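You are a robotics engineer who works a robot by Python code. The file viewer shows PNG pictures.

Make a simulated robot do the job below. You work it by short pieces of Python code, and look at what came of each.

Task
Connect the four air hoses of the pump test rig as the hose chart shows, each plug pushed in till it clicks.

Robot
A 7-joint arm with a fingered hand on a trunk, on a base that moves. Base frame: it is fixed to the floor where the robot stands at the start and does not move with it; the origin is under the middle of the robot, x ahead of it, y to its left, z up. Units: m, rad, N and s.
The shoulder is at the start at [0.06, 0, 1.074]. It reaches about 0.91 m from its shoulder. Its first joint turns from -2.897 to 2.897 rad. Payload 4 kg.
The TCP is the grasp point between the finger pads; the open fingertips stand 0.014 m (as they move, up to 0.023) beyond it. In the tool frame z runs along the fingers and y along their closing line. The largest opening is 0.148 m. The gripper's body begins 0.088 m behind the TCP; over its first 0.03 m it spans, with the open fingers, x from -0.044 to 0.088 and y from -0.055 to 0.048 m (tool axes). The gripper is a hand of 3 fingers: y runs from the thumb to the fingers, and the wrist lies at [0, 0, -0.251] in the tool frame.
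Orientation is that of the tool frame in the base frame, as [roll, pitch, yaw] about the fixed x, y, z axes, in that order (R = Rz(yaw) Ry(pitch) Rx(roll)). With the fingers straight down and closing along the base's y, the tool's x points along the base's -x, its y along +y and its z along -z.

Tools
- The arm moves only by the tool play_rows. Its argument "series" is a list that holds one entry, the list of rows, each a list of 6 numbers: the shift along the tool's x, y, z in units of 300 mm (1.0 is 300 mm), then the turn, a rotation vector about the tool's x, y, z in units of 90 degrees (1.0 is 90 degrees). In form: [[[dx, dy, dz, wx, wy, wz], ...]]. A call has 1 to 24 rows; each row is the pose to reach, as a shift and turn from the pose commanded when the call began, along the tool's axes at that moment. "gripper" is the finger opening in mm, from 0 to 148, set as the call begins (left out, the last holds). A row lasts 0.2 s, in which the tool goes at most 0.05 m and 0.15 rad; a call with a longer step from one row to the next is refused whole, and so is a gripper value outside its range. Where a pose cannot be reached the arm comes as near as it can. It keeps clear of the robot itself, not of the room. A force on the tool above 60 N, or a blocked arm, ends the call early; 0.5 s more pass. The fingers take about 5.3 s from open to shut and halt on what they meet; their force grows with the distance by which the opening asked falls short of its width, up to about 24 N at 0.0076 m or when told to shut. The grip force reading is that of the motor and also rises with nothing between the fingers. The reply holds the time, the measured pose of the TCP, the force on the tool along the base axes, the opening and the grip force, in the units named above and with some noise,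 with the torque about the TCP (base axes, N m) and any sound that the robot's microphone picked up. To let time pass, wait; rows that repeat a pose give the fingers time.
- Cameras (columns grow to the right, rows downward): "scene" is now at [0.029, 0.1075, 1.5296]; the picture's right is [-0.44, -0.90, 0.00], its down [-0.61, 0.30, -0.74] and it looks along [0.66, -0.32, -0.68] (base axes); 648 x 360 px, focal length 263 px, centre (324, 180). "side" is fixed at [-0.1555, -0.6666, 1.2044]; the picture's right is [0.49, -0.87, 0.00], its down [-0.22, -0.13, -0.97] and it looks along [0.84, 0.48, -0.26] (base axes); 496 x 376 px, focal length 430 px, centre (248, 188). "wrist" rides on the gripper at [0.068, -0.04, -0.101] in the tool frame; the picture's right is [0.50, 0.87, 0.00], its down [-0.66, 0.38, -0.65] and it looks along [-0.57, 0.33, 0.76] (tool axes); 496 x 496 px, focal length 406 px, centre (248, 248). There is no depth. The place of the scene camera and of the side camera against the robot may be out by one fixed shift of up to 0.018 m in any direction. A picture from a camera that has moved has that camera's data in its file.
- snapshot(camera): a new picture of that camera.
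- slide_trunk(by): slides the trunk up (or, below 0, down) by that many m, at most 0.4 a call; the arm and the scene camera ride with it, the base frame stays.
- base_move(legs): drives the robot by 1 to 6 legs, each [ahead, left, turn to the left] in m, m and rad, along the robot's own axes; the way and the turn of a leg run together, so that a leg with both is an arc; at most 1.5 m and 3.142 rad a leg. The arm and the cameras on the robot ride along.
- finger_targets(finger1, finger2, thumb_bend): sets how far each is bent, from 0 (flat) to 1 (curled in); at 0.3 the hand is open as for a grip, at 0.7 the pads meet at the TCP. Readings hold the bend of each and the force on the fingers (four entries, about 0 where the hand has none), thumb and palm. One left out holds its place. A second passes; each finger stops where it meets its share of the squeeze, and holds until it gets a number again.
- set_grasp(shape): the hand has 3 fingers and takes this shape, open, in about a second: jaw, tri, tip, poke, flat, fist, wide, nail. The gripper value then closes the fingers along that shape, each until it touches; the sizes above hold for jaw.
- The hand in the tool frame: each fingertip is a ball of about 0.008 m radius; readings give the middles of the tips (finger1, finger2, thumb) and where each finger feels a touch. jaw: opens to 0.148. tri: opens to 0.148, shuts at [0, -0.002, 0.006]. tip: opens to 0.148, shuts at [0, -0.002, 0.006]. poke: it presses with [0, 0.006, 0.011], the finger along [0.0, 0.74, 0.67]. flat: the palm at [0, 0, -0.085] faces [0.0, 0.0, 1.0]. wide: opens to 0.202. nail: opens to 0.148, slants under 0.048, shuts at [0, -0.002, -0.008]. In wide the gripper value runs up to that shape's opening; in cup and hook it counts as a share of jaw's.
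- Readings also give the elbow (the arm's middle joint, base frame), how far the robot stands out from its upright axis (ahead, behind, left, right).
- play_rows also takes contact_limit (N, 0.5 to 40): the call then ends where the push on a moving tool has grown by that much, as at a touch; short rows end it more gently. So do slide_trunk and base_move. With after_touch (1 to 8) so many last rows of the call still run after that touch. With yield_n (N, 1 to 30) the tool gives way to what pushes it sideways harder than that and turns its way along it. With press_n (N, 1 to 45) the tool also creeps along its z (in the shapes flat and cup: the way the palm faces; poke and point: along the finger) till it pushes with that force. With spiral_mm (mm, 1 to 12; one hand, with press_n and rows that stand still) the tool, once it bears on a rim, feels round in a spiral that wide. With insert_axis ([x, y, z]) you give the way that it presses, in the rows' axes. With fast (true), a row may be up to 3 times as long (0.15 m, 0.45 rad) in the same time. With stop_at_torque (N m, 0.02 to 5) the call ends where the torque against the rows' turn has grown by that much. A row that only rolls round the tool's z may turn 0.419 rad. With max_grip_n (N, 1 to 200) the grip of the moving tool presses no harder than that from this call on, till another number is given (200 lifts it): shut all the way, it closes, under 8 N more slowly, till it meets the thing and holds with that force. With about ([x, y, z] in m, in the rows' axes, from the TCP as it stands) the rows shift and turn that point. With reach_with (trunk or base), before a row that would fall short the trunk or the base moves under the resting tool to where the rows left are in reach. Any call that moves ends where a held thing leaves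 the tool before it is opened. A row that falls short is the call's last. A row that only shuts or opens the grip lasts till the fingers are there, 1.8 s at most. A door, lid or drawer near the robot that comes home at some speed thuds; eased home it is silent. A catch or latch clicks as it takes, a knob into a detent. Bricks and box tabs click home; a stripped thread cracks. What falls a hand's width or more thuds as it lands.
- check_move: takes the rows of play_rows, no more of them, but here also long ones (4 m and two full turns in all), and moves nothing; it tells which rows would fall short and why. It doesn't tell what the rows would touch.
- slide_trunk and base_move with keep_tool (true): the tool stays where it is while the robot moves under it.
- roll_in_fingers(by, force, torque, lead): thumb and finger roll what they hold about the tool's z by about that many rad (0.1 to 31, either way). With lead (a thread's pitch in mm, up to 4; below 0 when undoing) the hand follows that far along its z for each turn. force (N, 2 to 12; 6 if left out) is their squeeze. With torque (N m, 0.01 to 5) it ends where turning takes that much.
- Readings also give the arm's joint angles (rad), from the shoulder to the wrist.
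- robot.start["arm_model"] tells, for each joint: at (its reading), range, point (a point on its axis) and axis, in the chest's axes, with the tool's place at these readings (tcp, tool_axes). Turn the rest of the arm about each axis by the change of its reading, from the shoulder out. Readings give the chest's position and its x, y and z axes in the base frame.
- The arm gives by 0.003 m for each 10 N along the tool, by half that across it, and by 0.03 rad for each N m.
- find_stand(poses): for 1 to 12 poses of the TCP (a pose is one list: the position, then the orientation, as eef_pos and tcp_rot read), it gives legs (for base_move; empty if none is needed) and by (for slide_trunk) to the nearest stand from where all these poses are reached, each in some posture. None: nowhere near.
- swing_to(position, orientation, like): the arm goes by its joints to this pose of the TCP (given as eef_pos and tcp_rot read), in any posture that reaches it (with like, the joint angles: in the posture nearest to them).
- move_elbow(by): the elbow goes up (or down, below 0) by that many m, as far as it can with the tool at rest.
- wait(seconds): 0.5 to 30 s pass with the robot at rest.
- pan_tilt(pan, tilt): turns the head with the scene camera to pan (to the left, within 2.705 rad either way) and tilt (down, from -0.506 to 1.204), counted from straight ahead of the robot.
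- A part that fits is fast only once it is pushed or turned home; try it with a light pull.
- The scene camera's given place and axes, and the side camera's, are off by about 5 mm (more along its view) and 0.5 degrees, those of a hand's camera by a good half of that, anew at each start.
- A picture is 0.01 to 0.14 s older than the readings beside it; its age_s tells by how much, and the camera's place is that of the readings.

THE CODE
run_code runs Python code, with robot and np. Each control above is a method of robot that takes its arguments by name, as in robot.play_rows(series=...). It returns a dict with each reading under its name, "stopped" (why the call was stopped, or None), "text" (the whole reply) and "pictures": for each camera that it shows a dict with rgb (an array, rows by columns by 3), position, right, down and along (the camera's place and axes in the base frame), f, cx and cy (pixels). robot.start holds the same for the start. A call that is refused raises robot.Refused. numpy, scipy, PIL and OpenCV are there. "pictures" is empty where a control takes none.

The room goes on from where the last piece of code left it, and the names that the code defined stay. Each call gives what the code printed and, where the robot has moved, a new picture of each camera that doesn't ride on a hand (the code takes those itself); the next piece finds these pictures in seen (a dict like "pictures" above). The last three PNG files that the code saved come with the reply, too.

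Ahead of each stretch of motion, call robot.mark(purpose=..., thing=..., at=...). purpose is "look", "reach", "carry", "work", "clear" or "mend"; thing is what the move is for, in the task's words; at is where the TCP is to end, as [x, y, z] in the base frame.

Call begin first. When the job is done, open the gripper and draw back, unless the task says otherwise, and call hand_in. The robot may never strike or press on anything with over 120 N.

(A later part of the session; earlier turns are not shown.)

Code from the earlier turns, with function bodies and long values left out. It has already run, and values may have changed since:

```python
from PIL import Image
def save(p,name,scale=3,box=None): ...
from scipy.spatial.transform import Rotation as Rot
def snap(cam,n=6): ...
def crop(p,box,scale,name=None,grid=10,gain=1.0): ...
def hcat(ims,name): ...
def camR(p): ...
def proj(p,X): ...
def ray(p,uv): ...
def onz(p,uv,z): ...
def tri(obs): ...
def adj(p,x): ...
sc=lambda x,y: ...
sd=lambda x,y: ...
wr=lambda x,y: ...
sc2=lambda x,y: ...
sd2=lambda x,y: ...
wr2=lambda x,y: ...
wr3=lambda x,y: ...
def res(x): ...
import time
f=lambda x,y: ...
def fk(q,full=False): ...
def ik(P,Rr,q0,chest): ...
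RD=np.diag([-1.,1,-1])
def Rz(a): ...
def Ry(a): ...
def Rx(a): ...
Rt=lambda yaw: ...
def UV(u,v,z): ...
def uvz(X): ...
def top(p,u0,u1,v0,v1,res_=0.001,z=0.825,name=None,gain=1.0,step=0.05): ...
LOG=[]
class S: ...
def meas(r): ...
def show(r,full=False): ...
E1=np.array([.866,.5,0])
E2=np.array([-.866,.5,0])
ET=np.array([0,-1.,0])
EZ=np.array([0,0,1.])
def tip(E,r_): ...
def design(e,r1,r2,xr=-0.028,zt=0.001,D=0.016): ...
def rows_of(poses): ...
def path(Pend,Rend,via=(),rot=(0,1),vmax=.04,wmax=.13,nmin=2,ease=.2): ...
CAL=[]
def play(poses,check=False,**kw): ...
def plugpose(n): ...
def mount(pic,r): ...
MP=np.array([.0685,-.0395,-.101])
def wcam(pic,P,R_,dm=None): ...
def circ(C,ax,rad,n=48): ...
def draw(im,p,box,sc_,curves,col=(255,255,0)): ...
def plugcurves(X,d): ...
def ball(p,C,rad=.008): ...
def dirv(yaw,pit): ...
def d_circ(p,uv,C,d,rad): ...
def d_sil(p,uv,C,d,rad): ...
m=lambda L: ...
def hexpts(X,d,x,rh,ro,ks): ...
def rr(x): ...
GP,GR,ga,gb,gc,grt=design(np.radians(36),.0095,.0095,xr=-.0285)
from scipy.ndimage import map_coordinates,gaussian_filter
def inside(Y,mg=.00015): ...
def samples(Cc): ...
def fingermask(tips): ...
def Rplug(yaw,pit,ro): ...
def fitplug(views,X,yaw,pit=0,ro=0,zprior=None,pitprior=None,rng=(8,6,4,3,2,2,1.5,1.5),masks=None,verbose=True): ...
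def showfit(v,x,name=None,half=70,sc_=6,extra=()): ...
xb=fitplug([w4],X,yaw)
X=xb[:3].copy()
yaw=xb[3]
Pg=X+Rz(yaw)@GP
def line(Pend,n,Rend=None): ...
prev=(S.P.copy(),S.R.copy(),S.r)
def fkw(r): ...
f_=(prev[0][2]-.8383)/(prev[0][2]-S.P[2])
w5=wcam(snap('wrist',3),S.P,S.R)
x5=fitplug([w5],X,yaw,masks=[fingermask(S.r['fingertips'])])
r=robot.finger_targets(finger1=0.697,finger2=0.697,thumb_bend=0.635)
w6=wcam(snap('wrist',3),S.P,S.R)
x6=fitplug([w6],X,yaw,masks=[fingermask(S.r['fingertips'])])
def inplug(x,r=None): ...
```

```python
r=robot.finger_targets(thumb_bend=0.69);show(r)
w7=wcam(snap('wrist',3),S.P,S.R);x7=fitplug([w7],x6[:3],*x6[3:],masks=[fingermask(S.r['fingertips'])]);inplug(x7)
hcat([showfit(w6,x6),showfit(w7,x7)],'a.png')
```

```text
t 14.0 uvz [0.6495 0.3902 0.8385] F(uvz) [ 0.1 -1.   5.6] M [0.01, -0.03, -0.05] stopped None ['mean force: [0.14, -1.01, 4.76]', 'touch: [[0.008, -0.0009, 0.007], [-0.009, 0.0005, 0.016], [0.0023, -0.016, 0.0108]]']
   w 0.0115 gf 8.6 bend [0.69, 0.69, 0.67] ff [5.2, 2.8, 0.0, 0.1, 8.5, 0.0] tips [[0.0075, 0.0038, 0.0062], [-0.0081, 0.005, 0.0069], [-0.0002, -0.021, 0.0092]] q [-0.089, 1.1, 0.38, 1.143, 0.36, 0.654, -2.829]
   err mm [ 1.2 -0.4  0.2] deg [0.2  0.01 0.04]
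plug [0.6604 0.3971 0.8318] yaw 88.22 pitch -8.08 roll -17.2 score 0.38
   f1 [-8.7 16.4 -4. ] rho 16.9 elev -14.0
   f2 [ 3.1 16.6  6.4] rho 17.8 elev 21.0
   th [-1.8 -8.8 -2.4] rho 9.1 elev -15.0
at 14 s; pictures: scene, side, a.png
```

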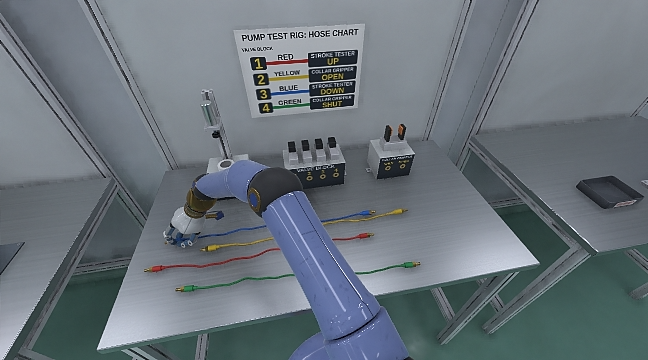

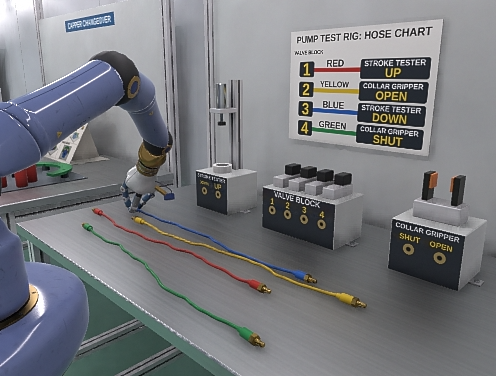

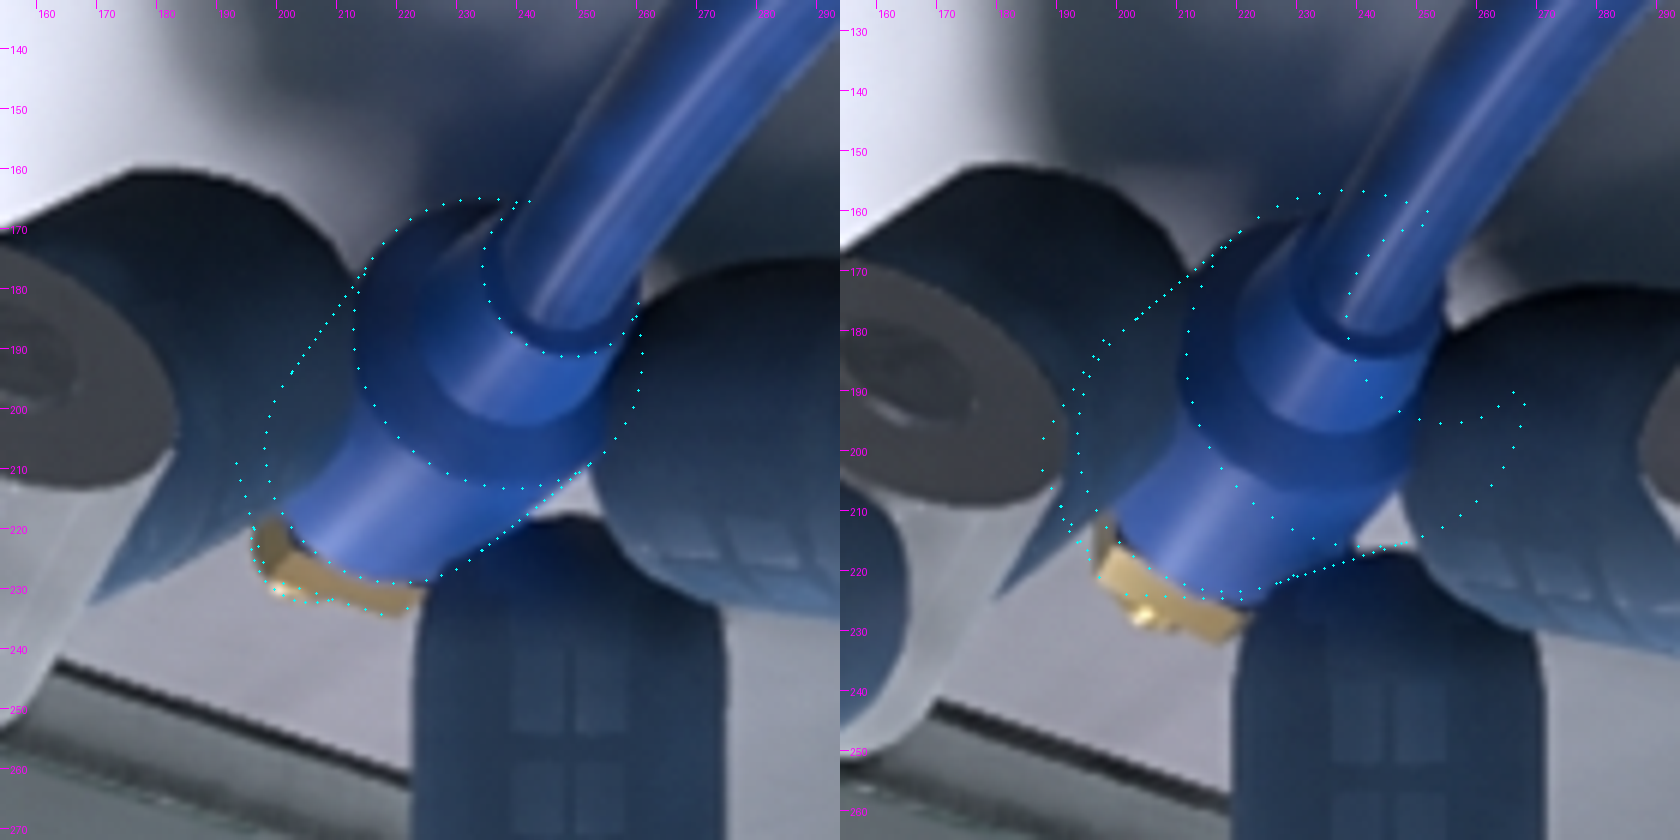

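```python
def edgescore(v,G,x,mask,cache):
    Rp=Rplug(*x[3:]);pts,tan=cache
    uv=proj(v,x[:3]+pts@Rp.T);tg=proj(v,x[:3]+(pts+tan*1e-4)@Rp.T)-uv;tg/=np.linalg.norm(tg,axis=1)[:,None]
    co=[uv[:,1]-.5,uv[:,0]-.5];a,b,c=[map_coordinates(g,co,order=1,mode='nearest') for g in G]
    nx,ny=tg[:,1],-tg[:,0];e=np.sqrt(np.maximum(a*nx*nx+2*b*nx*ny+c*ny*ny,0));t=np.sqrt(np.maximum(a*ny*ny-2*b*nx*ny+c*nx*nx,0))
    return np.tanh(np.maximum(e-t,0)/1.2).mean()
def coarse(v,x0,mask,sp=.002,sa=.07,ax=.001,n=500,its=7,seed=0):
    rg=np.random.default_rng(seed);Rp=Rplug(*x0[3:]);cache=samples(Rp.T@(v['position']-x0[:3]))
    uv=proj(v,x0[:3]+cache[0]@Rp.T).astype(int).clip(0,495)
    if mask is not None: ok=mask[uv[:,1],uv[:,0]]==0;cache=(cache[0][ok],cache[1][ok])
    I=np.sqrt(v['rgbf']+4)
    def tens(sg):
        gx=gaussian_filter(I,(sg,sg,0),order=(0,1,0));gy=gaussian_filter(I,(sg,sg,0),order=(1,0,0));k=(sg/.7)**1.4
        return [(gx*gx).sum(2)*k,(gx*gy).sum(2)*k,(gy*gy).sum(2)*k]
    def mk(z):
        yw,pt=x0[3]+z[3],x0[4]+z[4];return np.r_[x0[:3]+Rp@(z[:3]+[-.02,0,0])+.02*dirv(yw,pt),yw,pt,x0[5]+z[5]]
    sig=np.array([ax,sp,sp,sa,sa,.2]);Z=rg.normal(size=(n*4,6))*sig
    for it in range(its):
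        G=tens(max(.7,1.8-.3*it));sc_=np.array([edgescore(v,G,mk(z),mask,cache) for z in Z])-.004*((Z/sig)**2).sum(1)
        o=np.argsort(-sc_)[:25];best=Z[o[0]];Z=np.r_[Z[o],Z[rg.choice(o,n)]+rg.normal(size=(n,6))*sig*.35*.7**it]
    return mk(best)
def fit1(v,x0,tips=None,verbose=True,**kw):
    mask=fingermask(tips) if tips is not None else None
    x=coarse(v,np.array(x0,float),mask,**kw)
    return fitplug([v],x[:3],*x[3:],masks=[mask],rng=(1.5,1.5,1.25,1.25,1.25),verbose=verbose)
t0=time.time();x7=fit1(w7,x6,S.r['fingertips']);inplug(x7);print(time.time()-t0)
r=robot.finger_targets(thumb_bend=0.80);show(r)
w8=wcam(snap('wrist',3),S.P,S.R);x8=fit1(w8,x7,S.r['fingertips']);inplug(x8)
hcat([showfit(w7,x7),showfit(w8,x8)],'a.png')
```

```text
plug [0.6544 0.4186 0.8268] yaw 94.54 pitch 0.14 roll -3.7 score 0.55
   f1 [-29.2  13.    2.4] rho 13.2 elev 10.0
   f2 [-16.1  11.8  10.9] rho 16.1 elev 43.0
   th [-25.  -12.8   3. ] rho 13.1 elev 13.0
0.8533992767333984
t 15.0 uvz [0.649  0.3912 0.8406] F(uvz) [-0.2  0.8  7.2] M [0.17, -0.04, 0.04] stopped None ['mean force: [0.36, 0.13, 5.15]', 'touch: [[0.0098, 0.0101, 0.0081], [-0.013, 0.0044, 0.0161], [0.0019, -0.0037, 0.0056]]']
   w 0.0099 gf 16.0 bend [0.65, 0.66, 0.68] ff [11.7, 8.4, 0.0, 0.1, 12.0, 0.0] tips [[0.01, 0.0156, 0.0081], [-0.0152, 0.0027, 0.0074], [-0.0005, -0.0074, 0.0049]] q [-0.087, 1.101, 0.384, 1.141, 0.361, 0.654, -2.831]
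   err mm [0.7 0.6 2.3] deg [0.45 0.12 0.09]
plug [0.6768 0.3857 0.8387] yaw -7.99 pitch 36.15 roll 137.6 score 0.07
   f1 [-43.3  -3.6  16.9] rho 17.3 elev 78.0
   f2 [-24.8  17.3  21.4] rho 27.5 elev 51.0
   th [-20.4   4.6   9.4] rho 10.5 elev 64.0
at 15 s; pictures: scene, side, a.png
```

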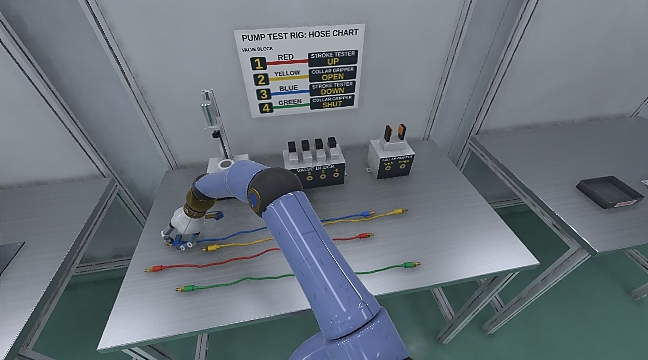

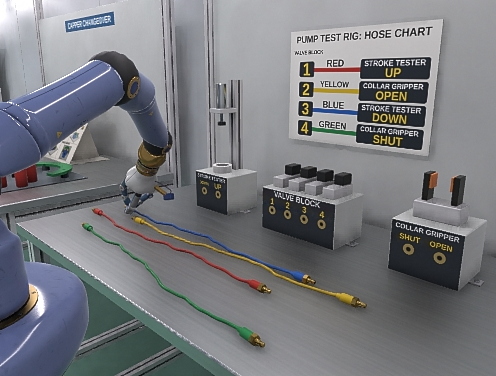

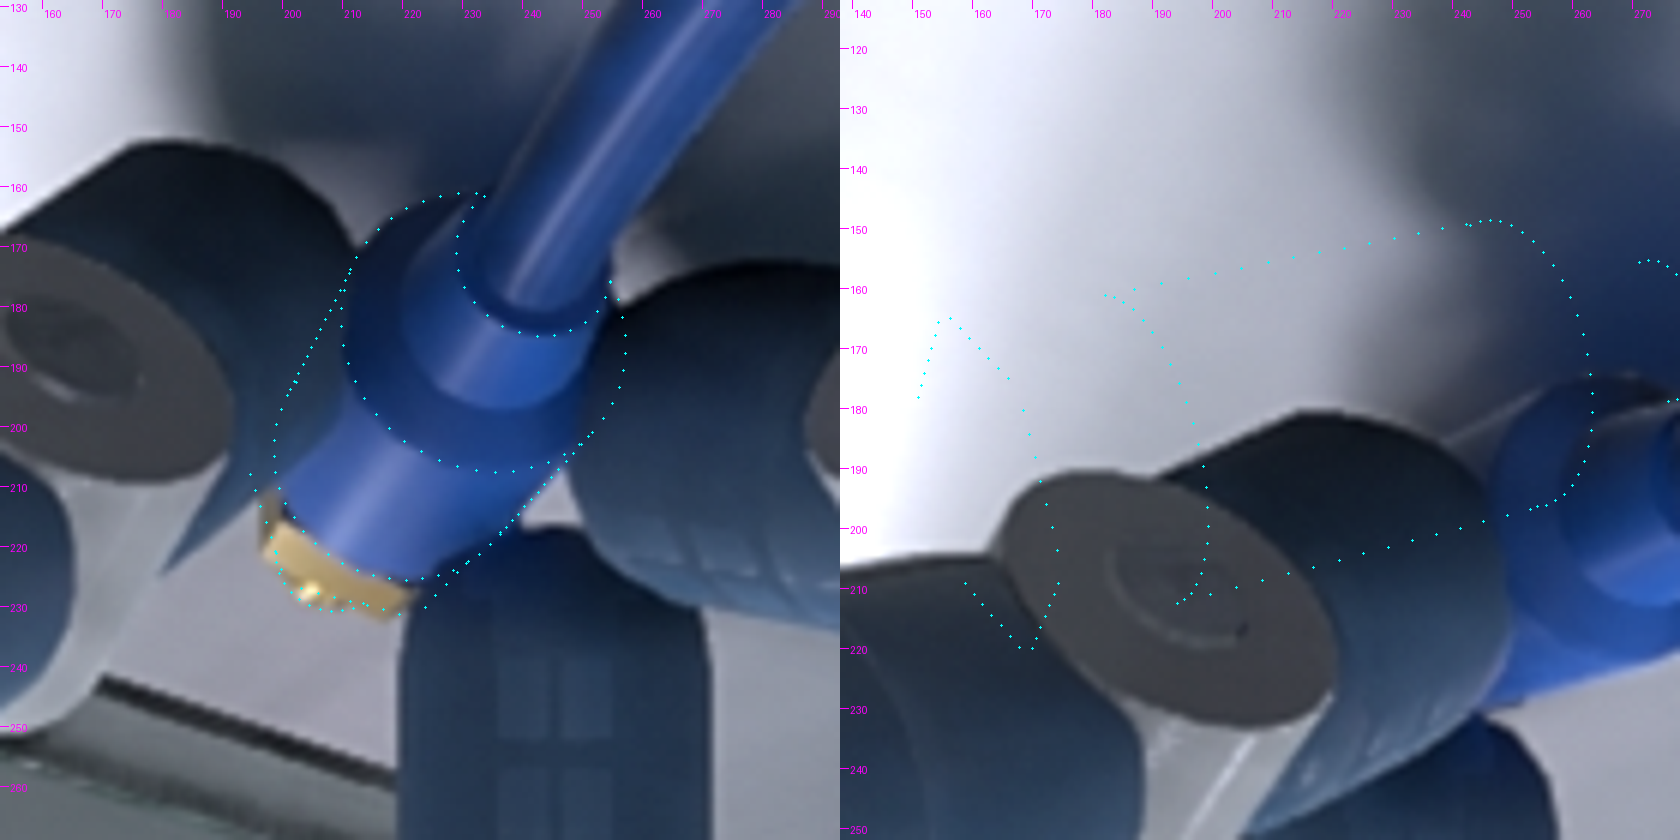

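```python
hcat([crop(w7,(60,60,420,400),2.6,grid=20,gain=1.3),crop(w8,(60,60,420,400),2.6,grid=20,gain=1.3)],'a.png')
```

```text
at 15 s; pictures: a.png
```

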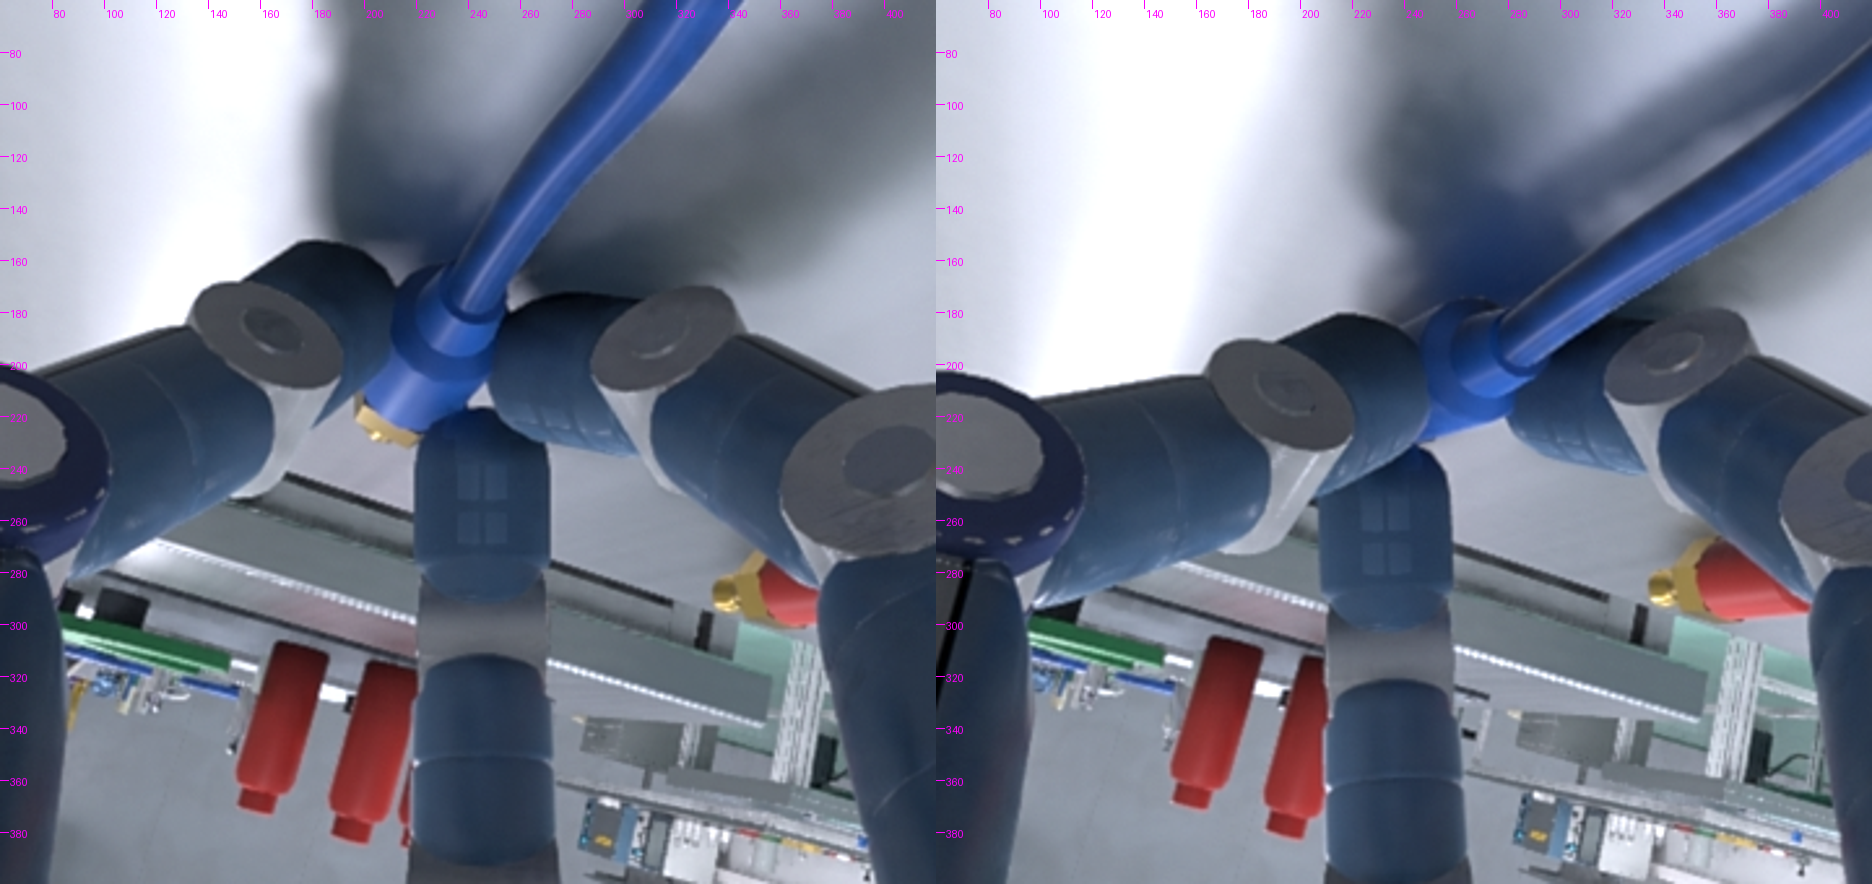

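```python
robot.mark(purpose='mend',thing='blue hose, left plug',at=S.P.tolist())
r=robot.finger_targets(finger1=0.70,finger2=0.70,thumb_bend=0.64);show(r)
w9=wcam(snap('wrist',3),S.P,S.R);x9=fit1(w9,x7,S.r['fingertips'],sp=.003,sa=.15);inplug(x9)
hcat([crop(w9,(60,60,420,400),2.6,grid=20,gain=1.3),showfit(w9,x9)],'a.png')
```

```text
t 16.3 uvz [0.6493 0.3886 0.8398] F(uvz) [-0.3 -0.7  6.2] M [-0.02, -0.05, -0.04] stopped None ['mean force: [-0.98, 0.29, 6.06]', 'touch: [[0.0082, -0.0035, 0.0067], -, [0.0036, -0.0161, 0.0052]]']
   w 0.0087 gf 9.1 bend [0.7, 0.7, 0.6] ff [8.2, 0.0, 0.0, 0.0, 9.0, 0.0] tips [[0.0081, 0.0011, 0.007], [-0.0069, 0.0043, 0.0053], [0.0002, -0.0202, 0.0037]] q [-0.089, 1.1, 0.38, 1.143, 0.36, 0.654, -2.827]
   err mm [ 1.  -2.   1.5] deg [0.15 0.06 0.14]
plug [0.658  0.4166 0.8269] yaw 92.19 pitch 0.31 roll -18.4 score 0.74
   f1 [-27.9  12.7   1.3] rho 12.8 elev 6.0
   f2 [-16.4  14.1  11.5] rho 18.2 elev 39.0
   th [-25.7  -9.3   7.3] rho 11.9 elev 38.0
at 16 s; pictures: scene, side, a.png
```

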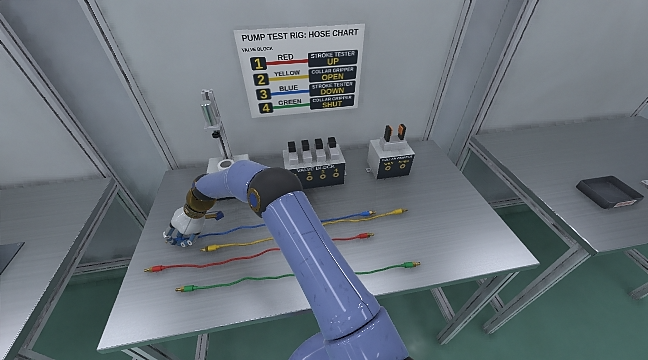

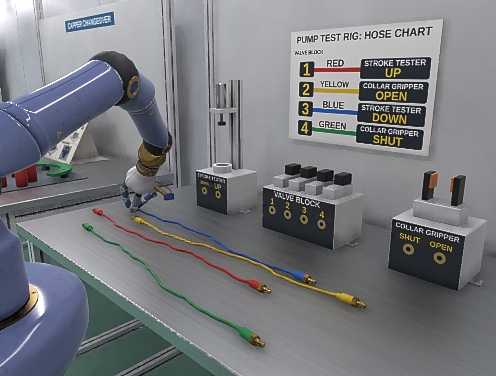

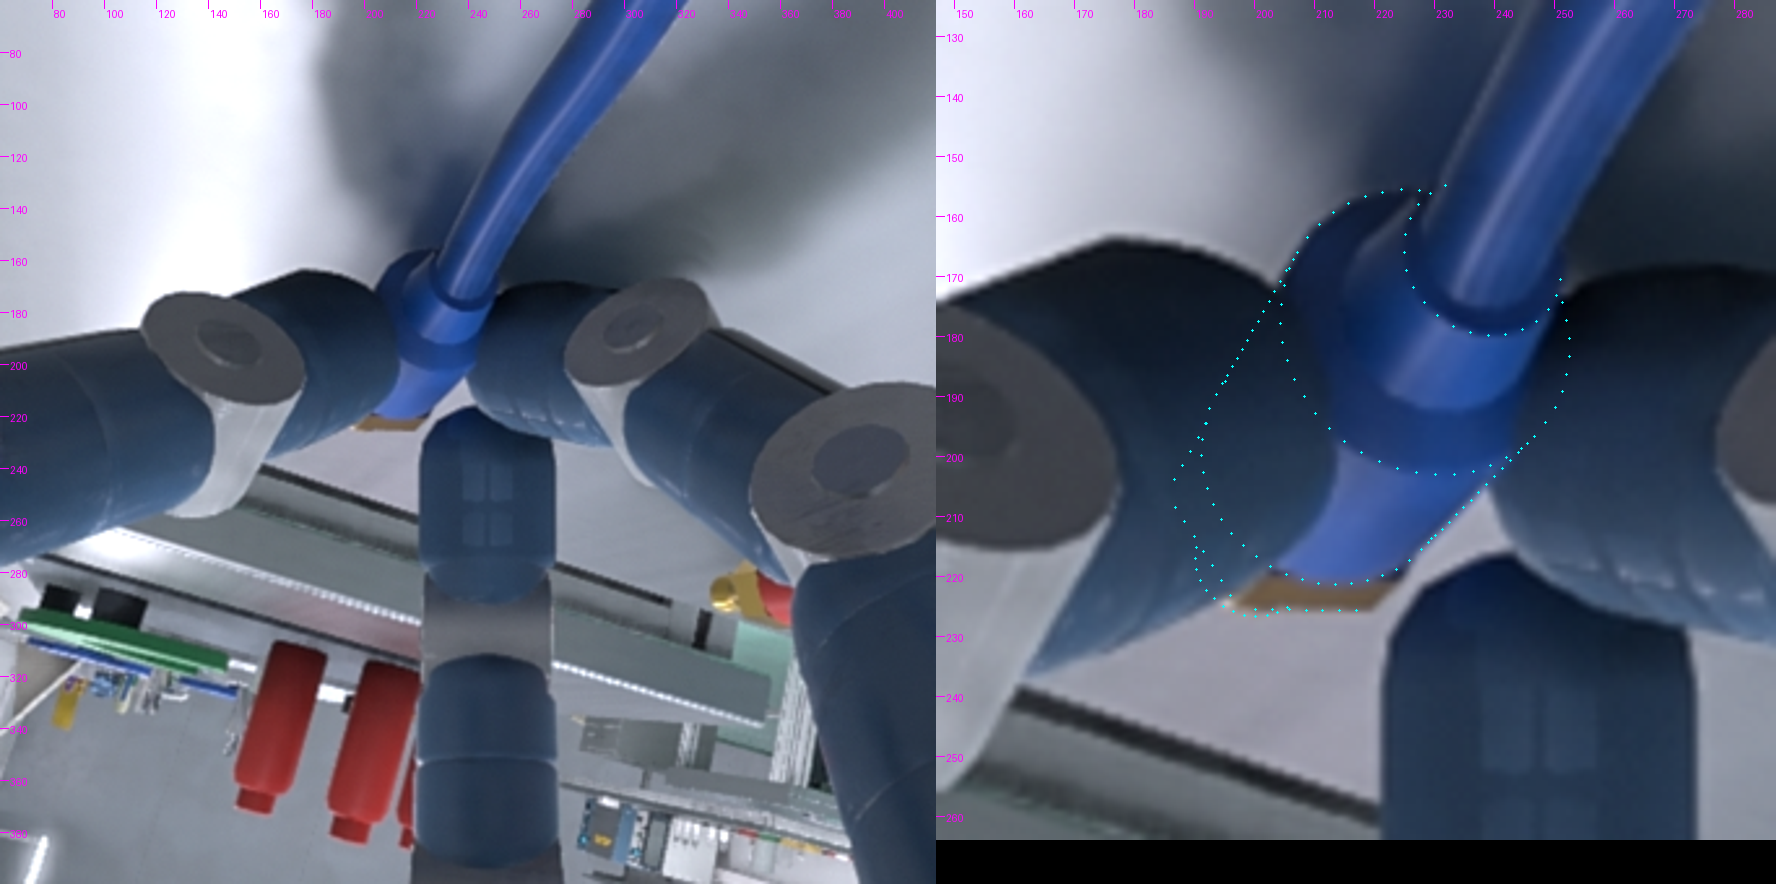

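```python
zr=lambda r_:.006
GP,GR,ga,gb,gc,grt=design(np.radians(36),.0088,.0088,xr=-.0285,zt=.0008,D=.0145)
print('ypr',Rot.from_matrix(GR@RD.T).as_euler('ZYX',degrees=True).round(1),ga,gb,gc,grt,GP,'cam',GP+GR@MP)
print('DIP',GP+GR@(E2*(.0088*.82+.018)+EZ*-.009),'thumb open',GP+GR@tip(ET,.031))
r=robot.finger_targets(finger1=0.695,finger2=0.695,thumb_bend=0.575);show(r)
w9=wcam(snap('wrist',3),S.P,S.R);x9=fit1(w9,x9,S.r['fingertips'],sp=.003,sa=.1);inplug(x9)
hcat([crop(w9,(60,60,420,400),2.6,grid=20,gain=1.3),showfit(w9,x9)],'a.png')
```

```text
ypr [ -6.2 -34.8   9.6] [-0.0285  0.0138  0.    ] [-0.0161  0.0124  0.0087] [-0.0226 -0.0144  0.0006] 0.023403753528869493 [-0.0258  0.0081  0.0086] cam [-0.1405 -0.0356  0.0458]
DIP [-0.013   0.0177  0.0301] thumb open [-0.0227 -0.022  -0.0005]
t 17.6 uvz [0.6486 0.3897 0.8381] F(uvz) [-1.  -0.6  1.6] M [-0.03, 0.0, 0.04] stopped None ['mean force: [-0.51, -0.1, 2.56]', 'touch: [[0.0082, -0.0079, 0.0075], -, [0.0023, -0.0217, 0.0054]]']
   w 0.0126 gf 2.2 bend [0.71, 0.69, 0.57] ff [3.0, 0.1, 0.0, 0.1, 2.3, 0.1] tips [[0.0082, -0.0017, 0.0061], [-0.008, 0.0037, 0.0056], [0.0001, -0.0272, 0.0024]] q [-0.091, 1.101, 0.379, 1.14, 0.36, 0.656, -2.827]
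   err mm [ 0.4 -0.9 -0.2] deg [ 0.21  0.1  -0.  ]
plug [0.6627 0.4166 0.8285] yaw 92.48 pitch 0.24 roll -0.6 score 0.76
   f1 [-28.5  14.8   0.1] rho 14.8 elev 0.0
   f2 [-15.2  18.2  10.2] rho 20.8 elev 29.0
   th [-27.1 -11.4   6.4] rho 13.1 elev 29.0
at 18 s; pictures: scene, side, a.png
```

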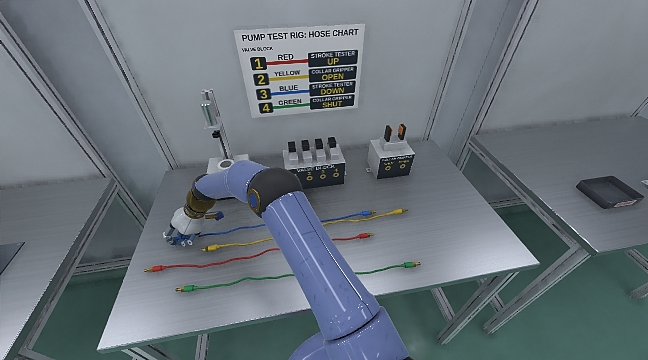

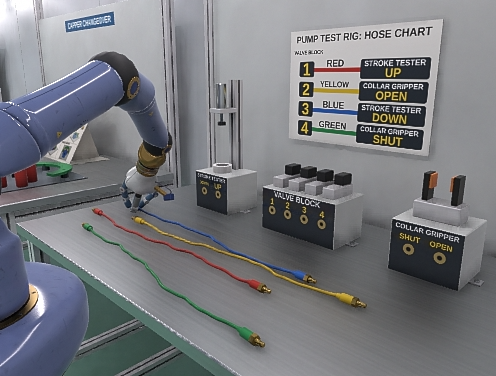

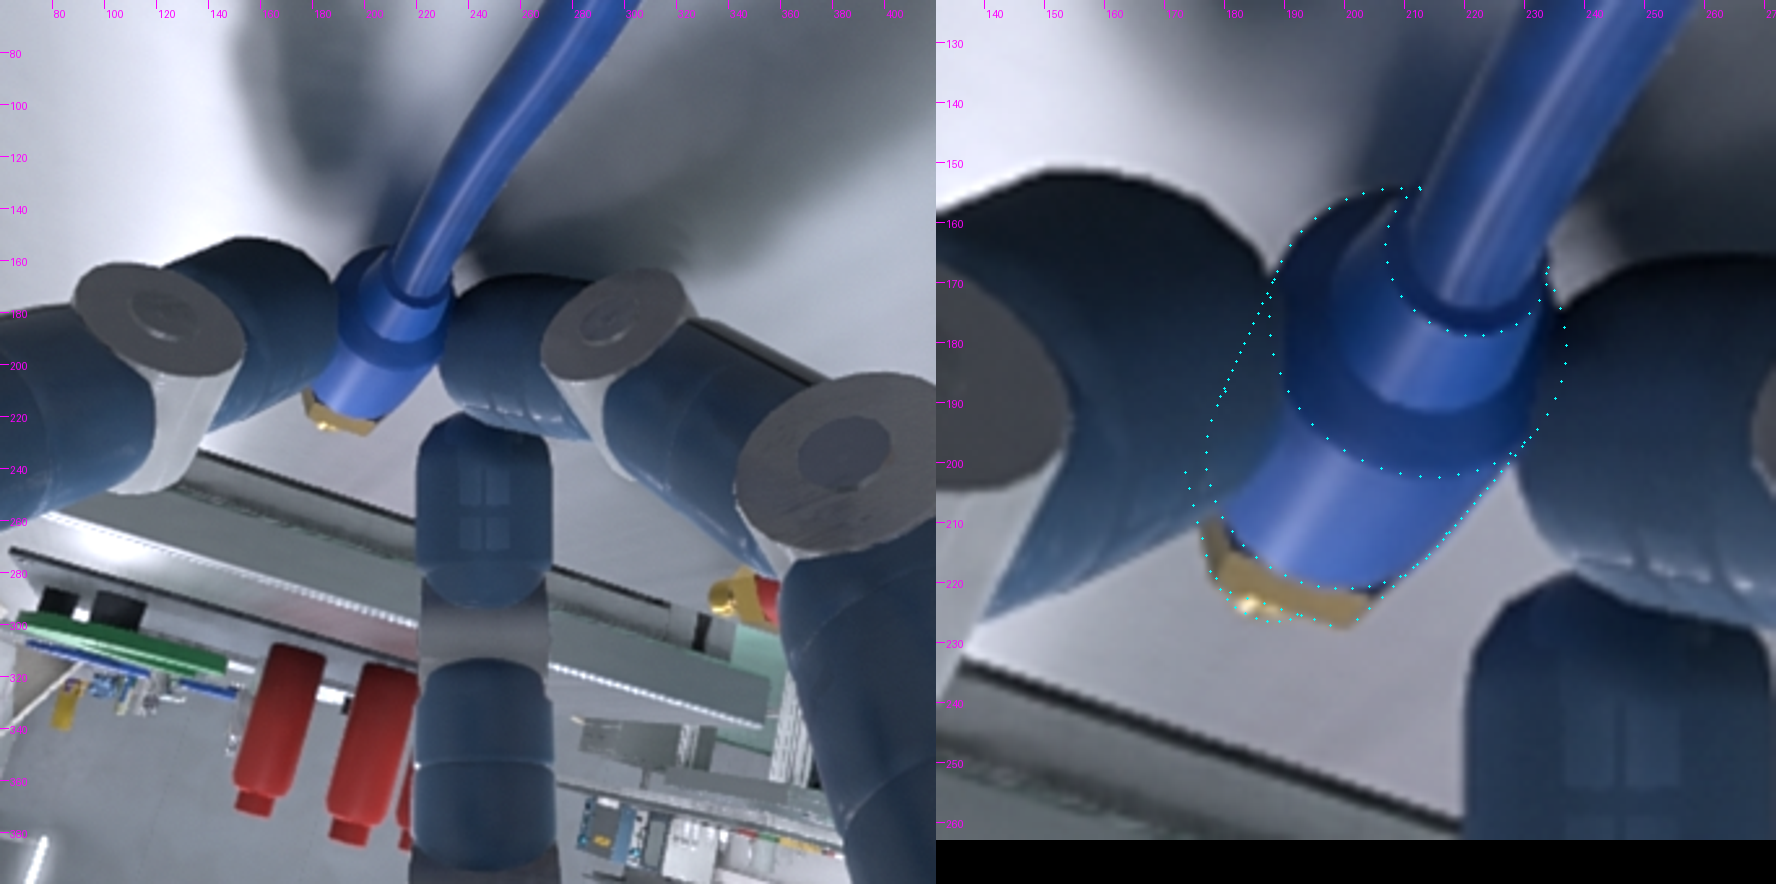

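```python
r=robot.finger_targets(finger1=0.68,finger2=0.68,thumb_bend=0.53);show(r)
w9=wcam(snap('wrist',3),S.P,S.R);x9=fit1(w9,x9,S.r['fingertips'],sp=.003,sa=.1);inplug(x9)
hcat([crop(w9,(60,60,420,400),2.6,grid=20,gain=1.3),showfit(w9,x9)],'a.png')
```

```text
t 18.9 uvz [0.6502 0.3903 0.8377] F(uvz) [-0.3 -0.6  2.5] M [-0.01, -0.05, 0.01] stopped None ['mean force: [-0.45, 0.11, 3.14]', 'touch: [[0.0107, -0.0005, 0.0149], -, -]']
   w 0.0215 gf 1.2 bend [0.7, 0.68, 0.55] ff [2.4, 0.0, 0.0, 0.0, 0.2, 0.0] tips [[0.0064, 0.0041, 0.007], [-0.0101, 0.005, 0.0059], [0.0004, -0.0315, 0.0043]] q [-0.091, 1.103, 0.379, 1.138, 0.36, 0.656, -2.827]
   err mm [ 1.9 -0.3 -0.6] deg [0.15 0.06 0.02]
plug [0.6647 0.4174 0.8278] yaw 90.54 pitch 0.27 roll 2.1 score 0.65
   f1 [-27.4  21.5   1.5] rho 21.5 elev 4.0
   f2 [-14.6  20.7  12. ] rho 24.0 elev 30.0
   th [-27.  -14.6   5.2] rho 15.4 elev 19.0
at 19 s; pictures: scene, side, a.png
```

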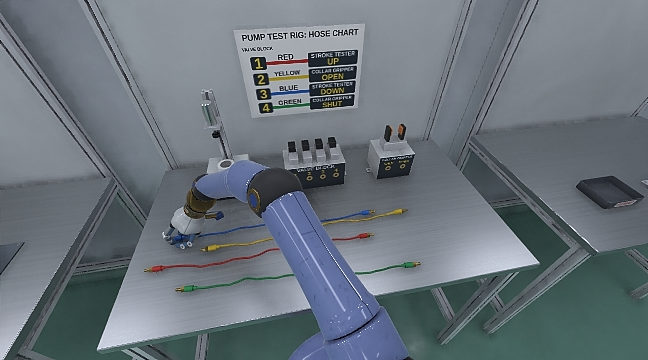

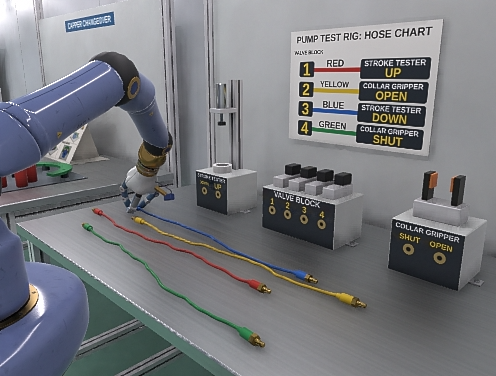

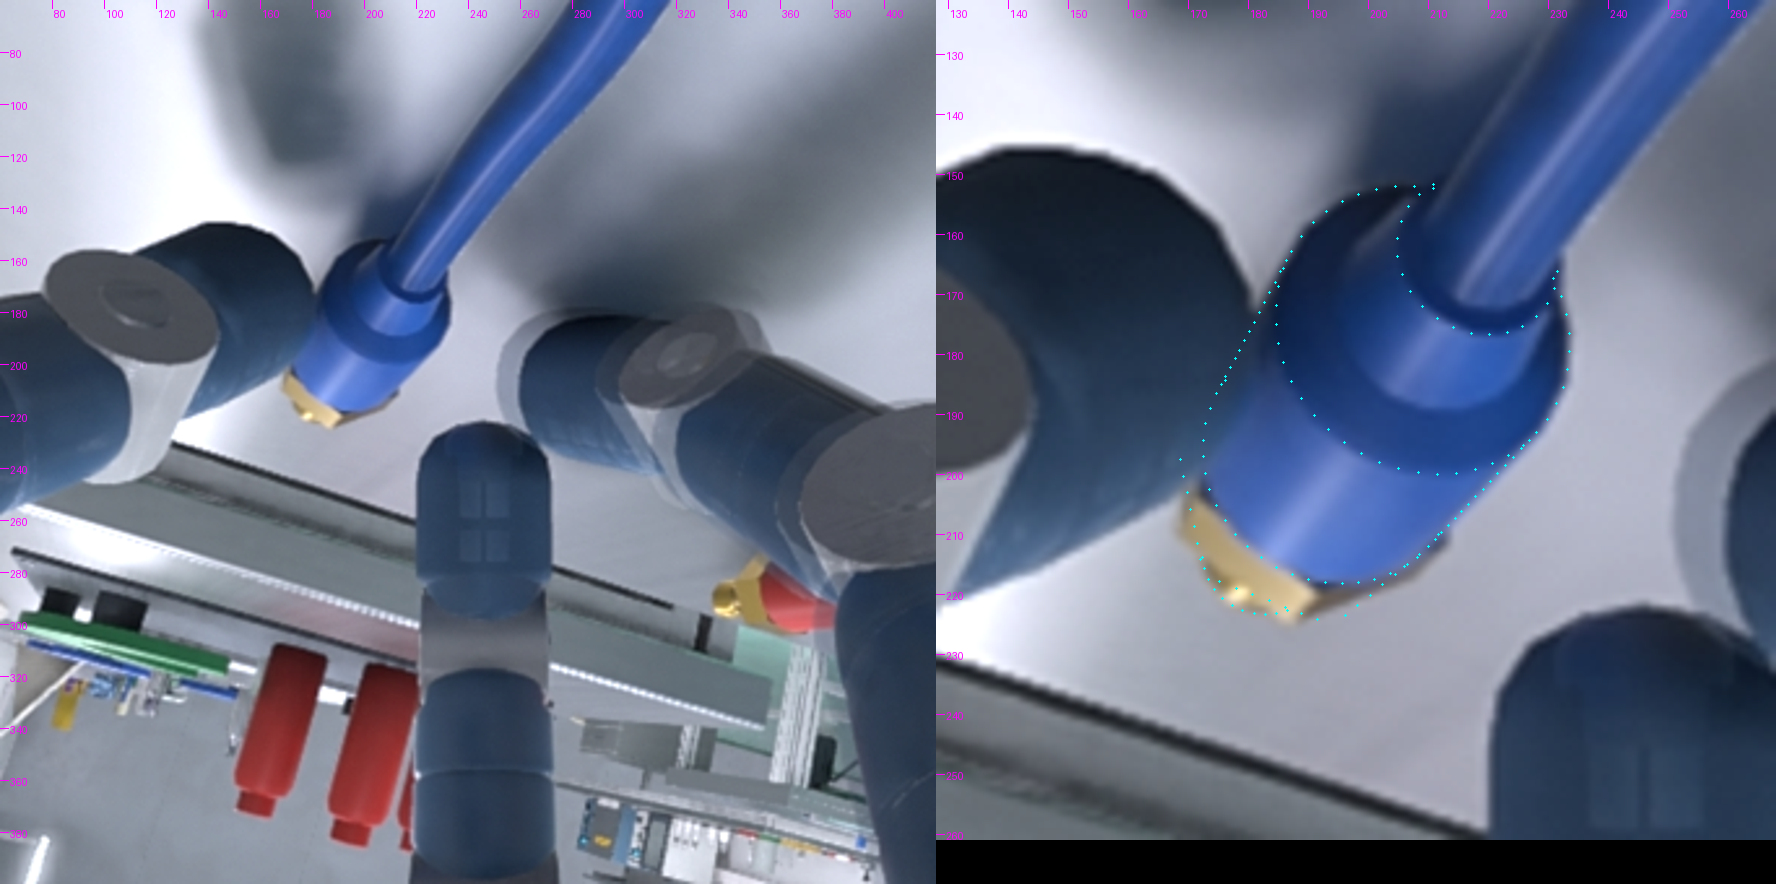

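```python
def grasp_pose(x,rt_open,zf=.8293,gap=.0015,xr=-.0285,tilt=34.5,ydeg=-6):
    s_=.0088*.866*np.sin(np.radians(tilt))/(rt_open+.0044);ro=np.arcsin(s_/np.cos(np.radians(tilt)))
    R_=Rz(x[3])@Rot.from_euler('ZYX',[np.radians(ydeg),-np.radians(tilt),ro]).as_matrix()@RD
    f1=x[:3]+Rz(x[3])@[xr,.0150+gap,0];f1[2]=zf
    return f1-R_@tip(E1,.0088),R_
x9[1]-=.0005
Pg,Rg=grasp_pose(x9,.038,zf=.8296)
r=play(path(Pg,Rg,via=[(S.P+Pg)/2+[0,0,.002]],nmin=4))
wa=wcam(snap('wrist',3),S.P,S.R);xa=fit1(wa,x9,S.r['fingertips']);inplug(xa)
hcat([crop(wa,(60,60,420,400),2.6,grid=20,gain=1.3),showfit(wa,xa)],'a.png')
```

```text
t 20.4 uvz [0.6545 0.3902 0.8388] F(uvz) [-0.1 -0.   0.4] M [0.03, 0.05, -0.02] stopped None ['touch: [[0.0111, 0.0069, 0.0147], -, -]', "joints allow a turn about the tool's z of: [6.109, -0.698]"]
   w 0.0288 gf 0.1 bend [0.67, 0.68, 0.54] ff [0.7, 0.0, 0.0, 0.0, 0.0, 0.0] tips [[0.0094, 0.01, 0.0062], [-0.0101, 0.005, 0.0059], [0.0001, -0.0336, 0.0037]] q [-0.11, 1.162, 0.361, 0.993, 0.335, 0.803, -2.806]
   err mm [ 0.5 -0.8  0.4] deg [ 0.11  0.02 -0.11]
plug [0.6719 0.417  0.8269] yaw 90.55 pitch -0.12 roll -10.7 score 0.57
   f1 [-29.7  29.3   2.1] rho 29.3 elev 4.0
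   f2 [-14.1  22.6  12.9] rho 26.0 elev 30.0
   th [-25.  -15.    4.9] rho 15.8 elev 18.0
at 21 s; pictures: scene, side, a.png
```

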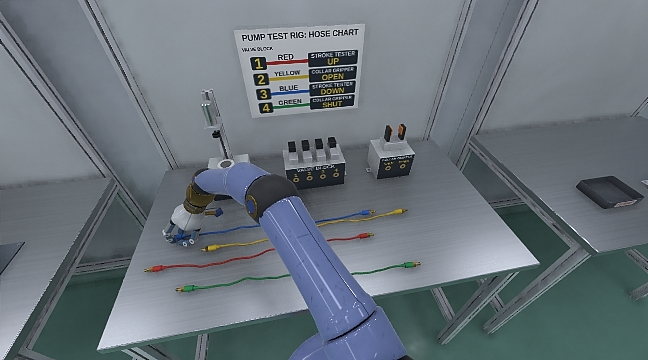

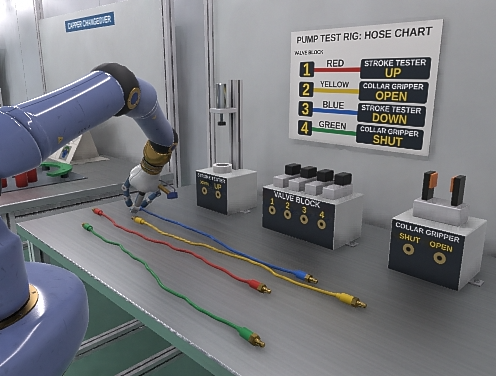

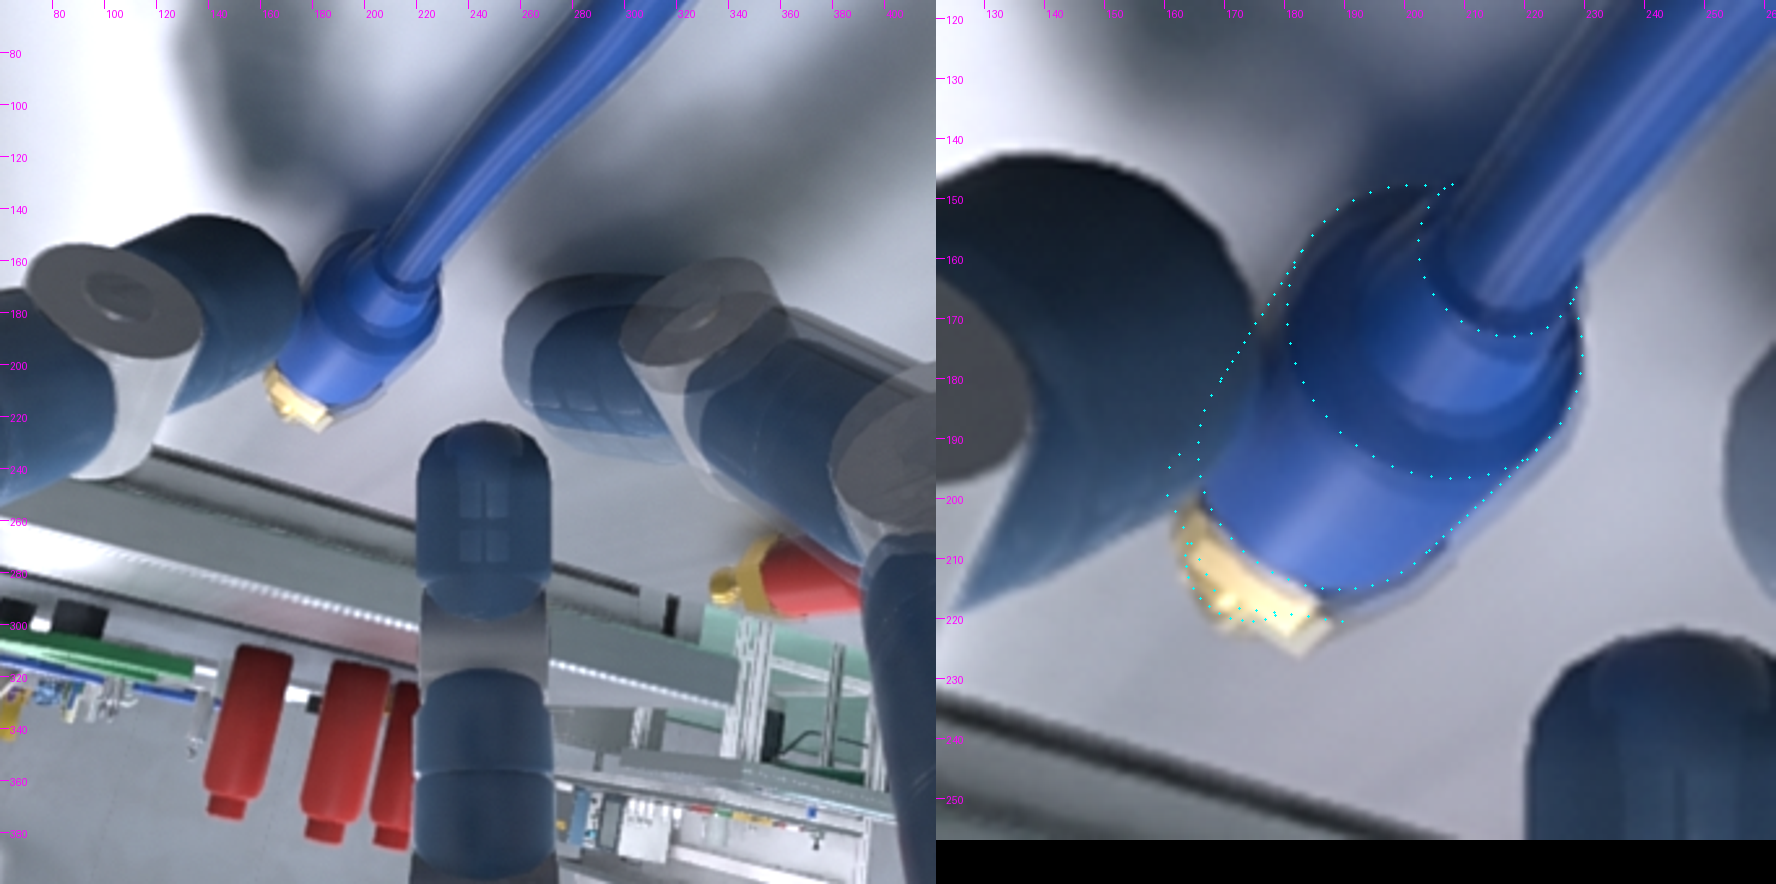

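```python
ims=[crop(snap('wrist',1),(100,120,380,300),2.2,grid=20,gain=1.3) for i in range(6)]
def grid(ims,nc,name):
    w=max(i.width for i in ims);h=max(i.height for i in ims);o=Image.new('RGB',(w*nc,h*((len(ims)+nc-1)//nc)))
    for k,i in enumerate(ims):o.paste(i,(k%nc*w,k//nc*h))
    o.save(name)
grid(ims,3,'a.png')
```

```text
at 21 s; pictures: a.png
```

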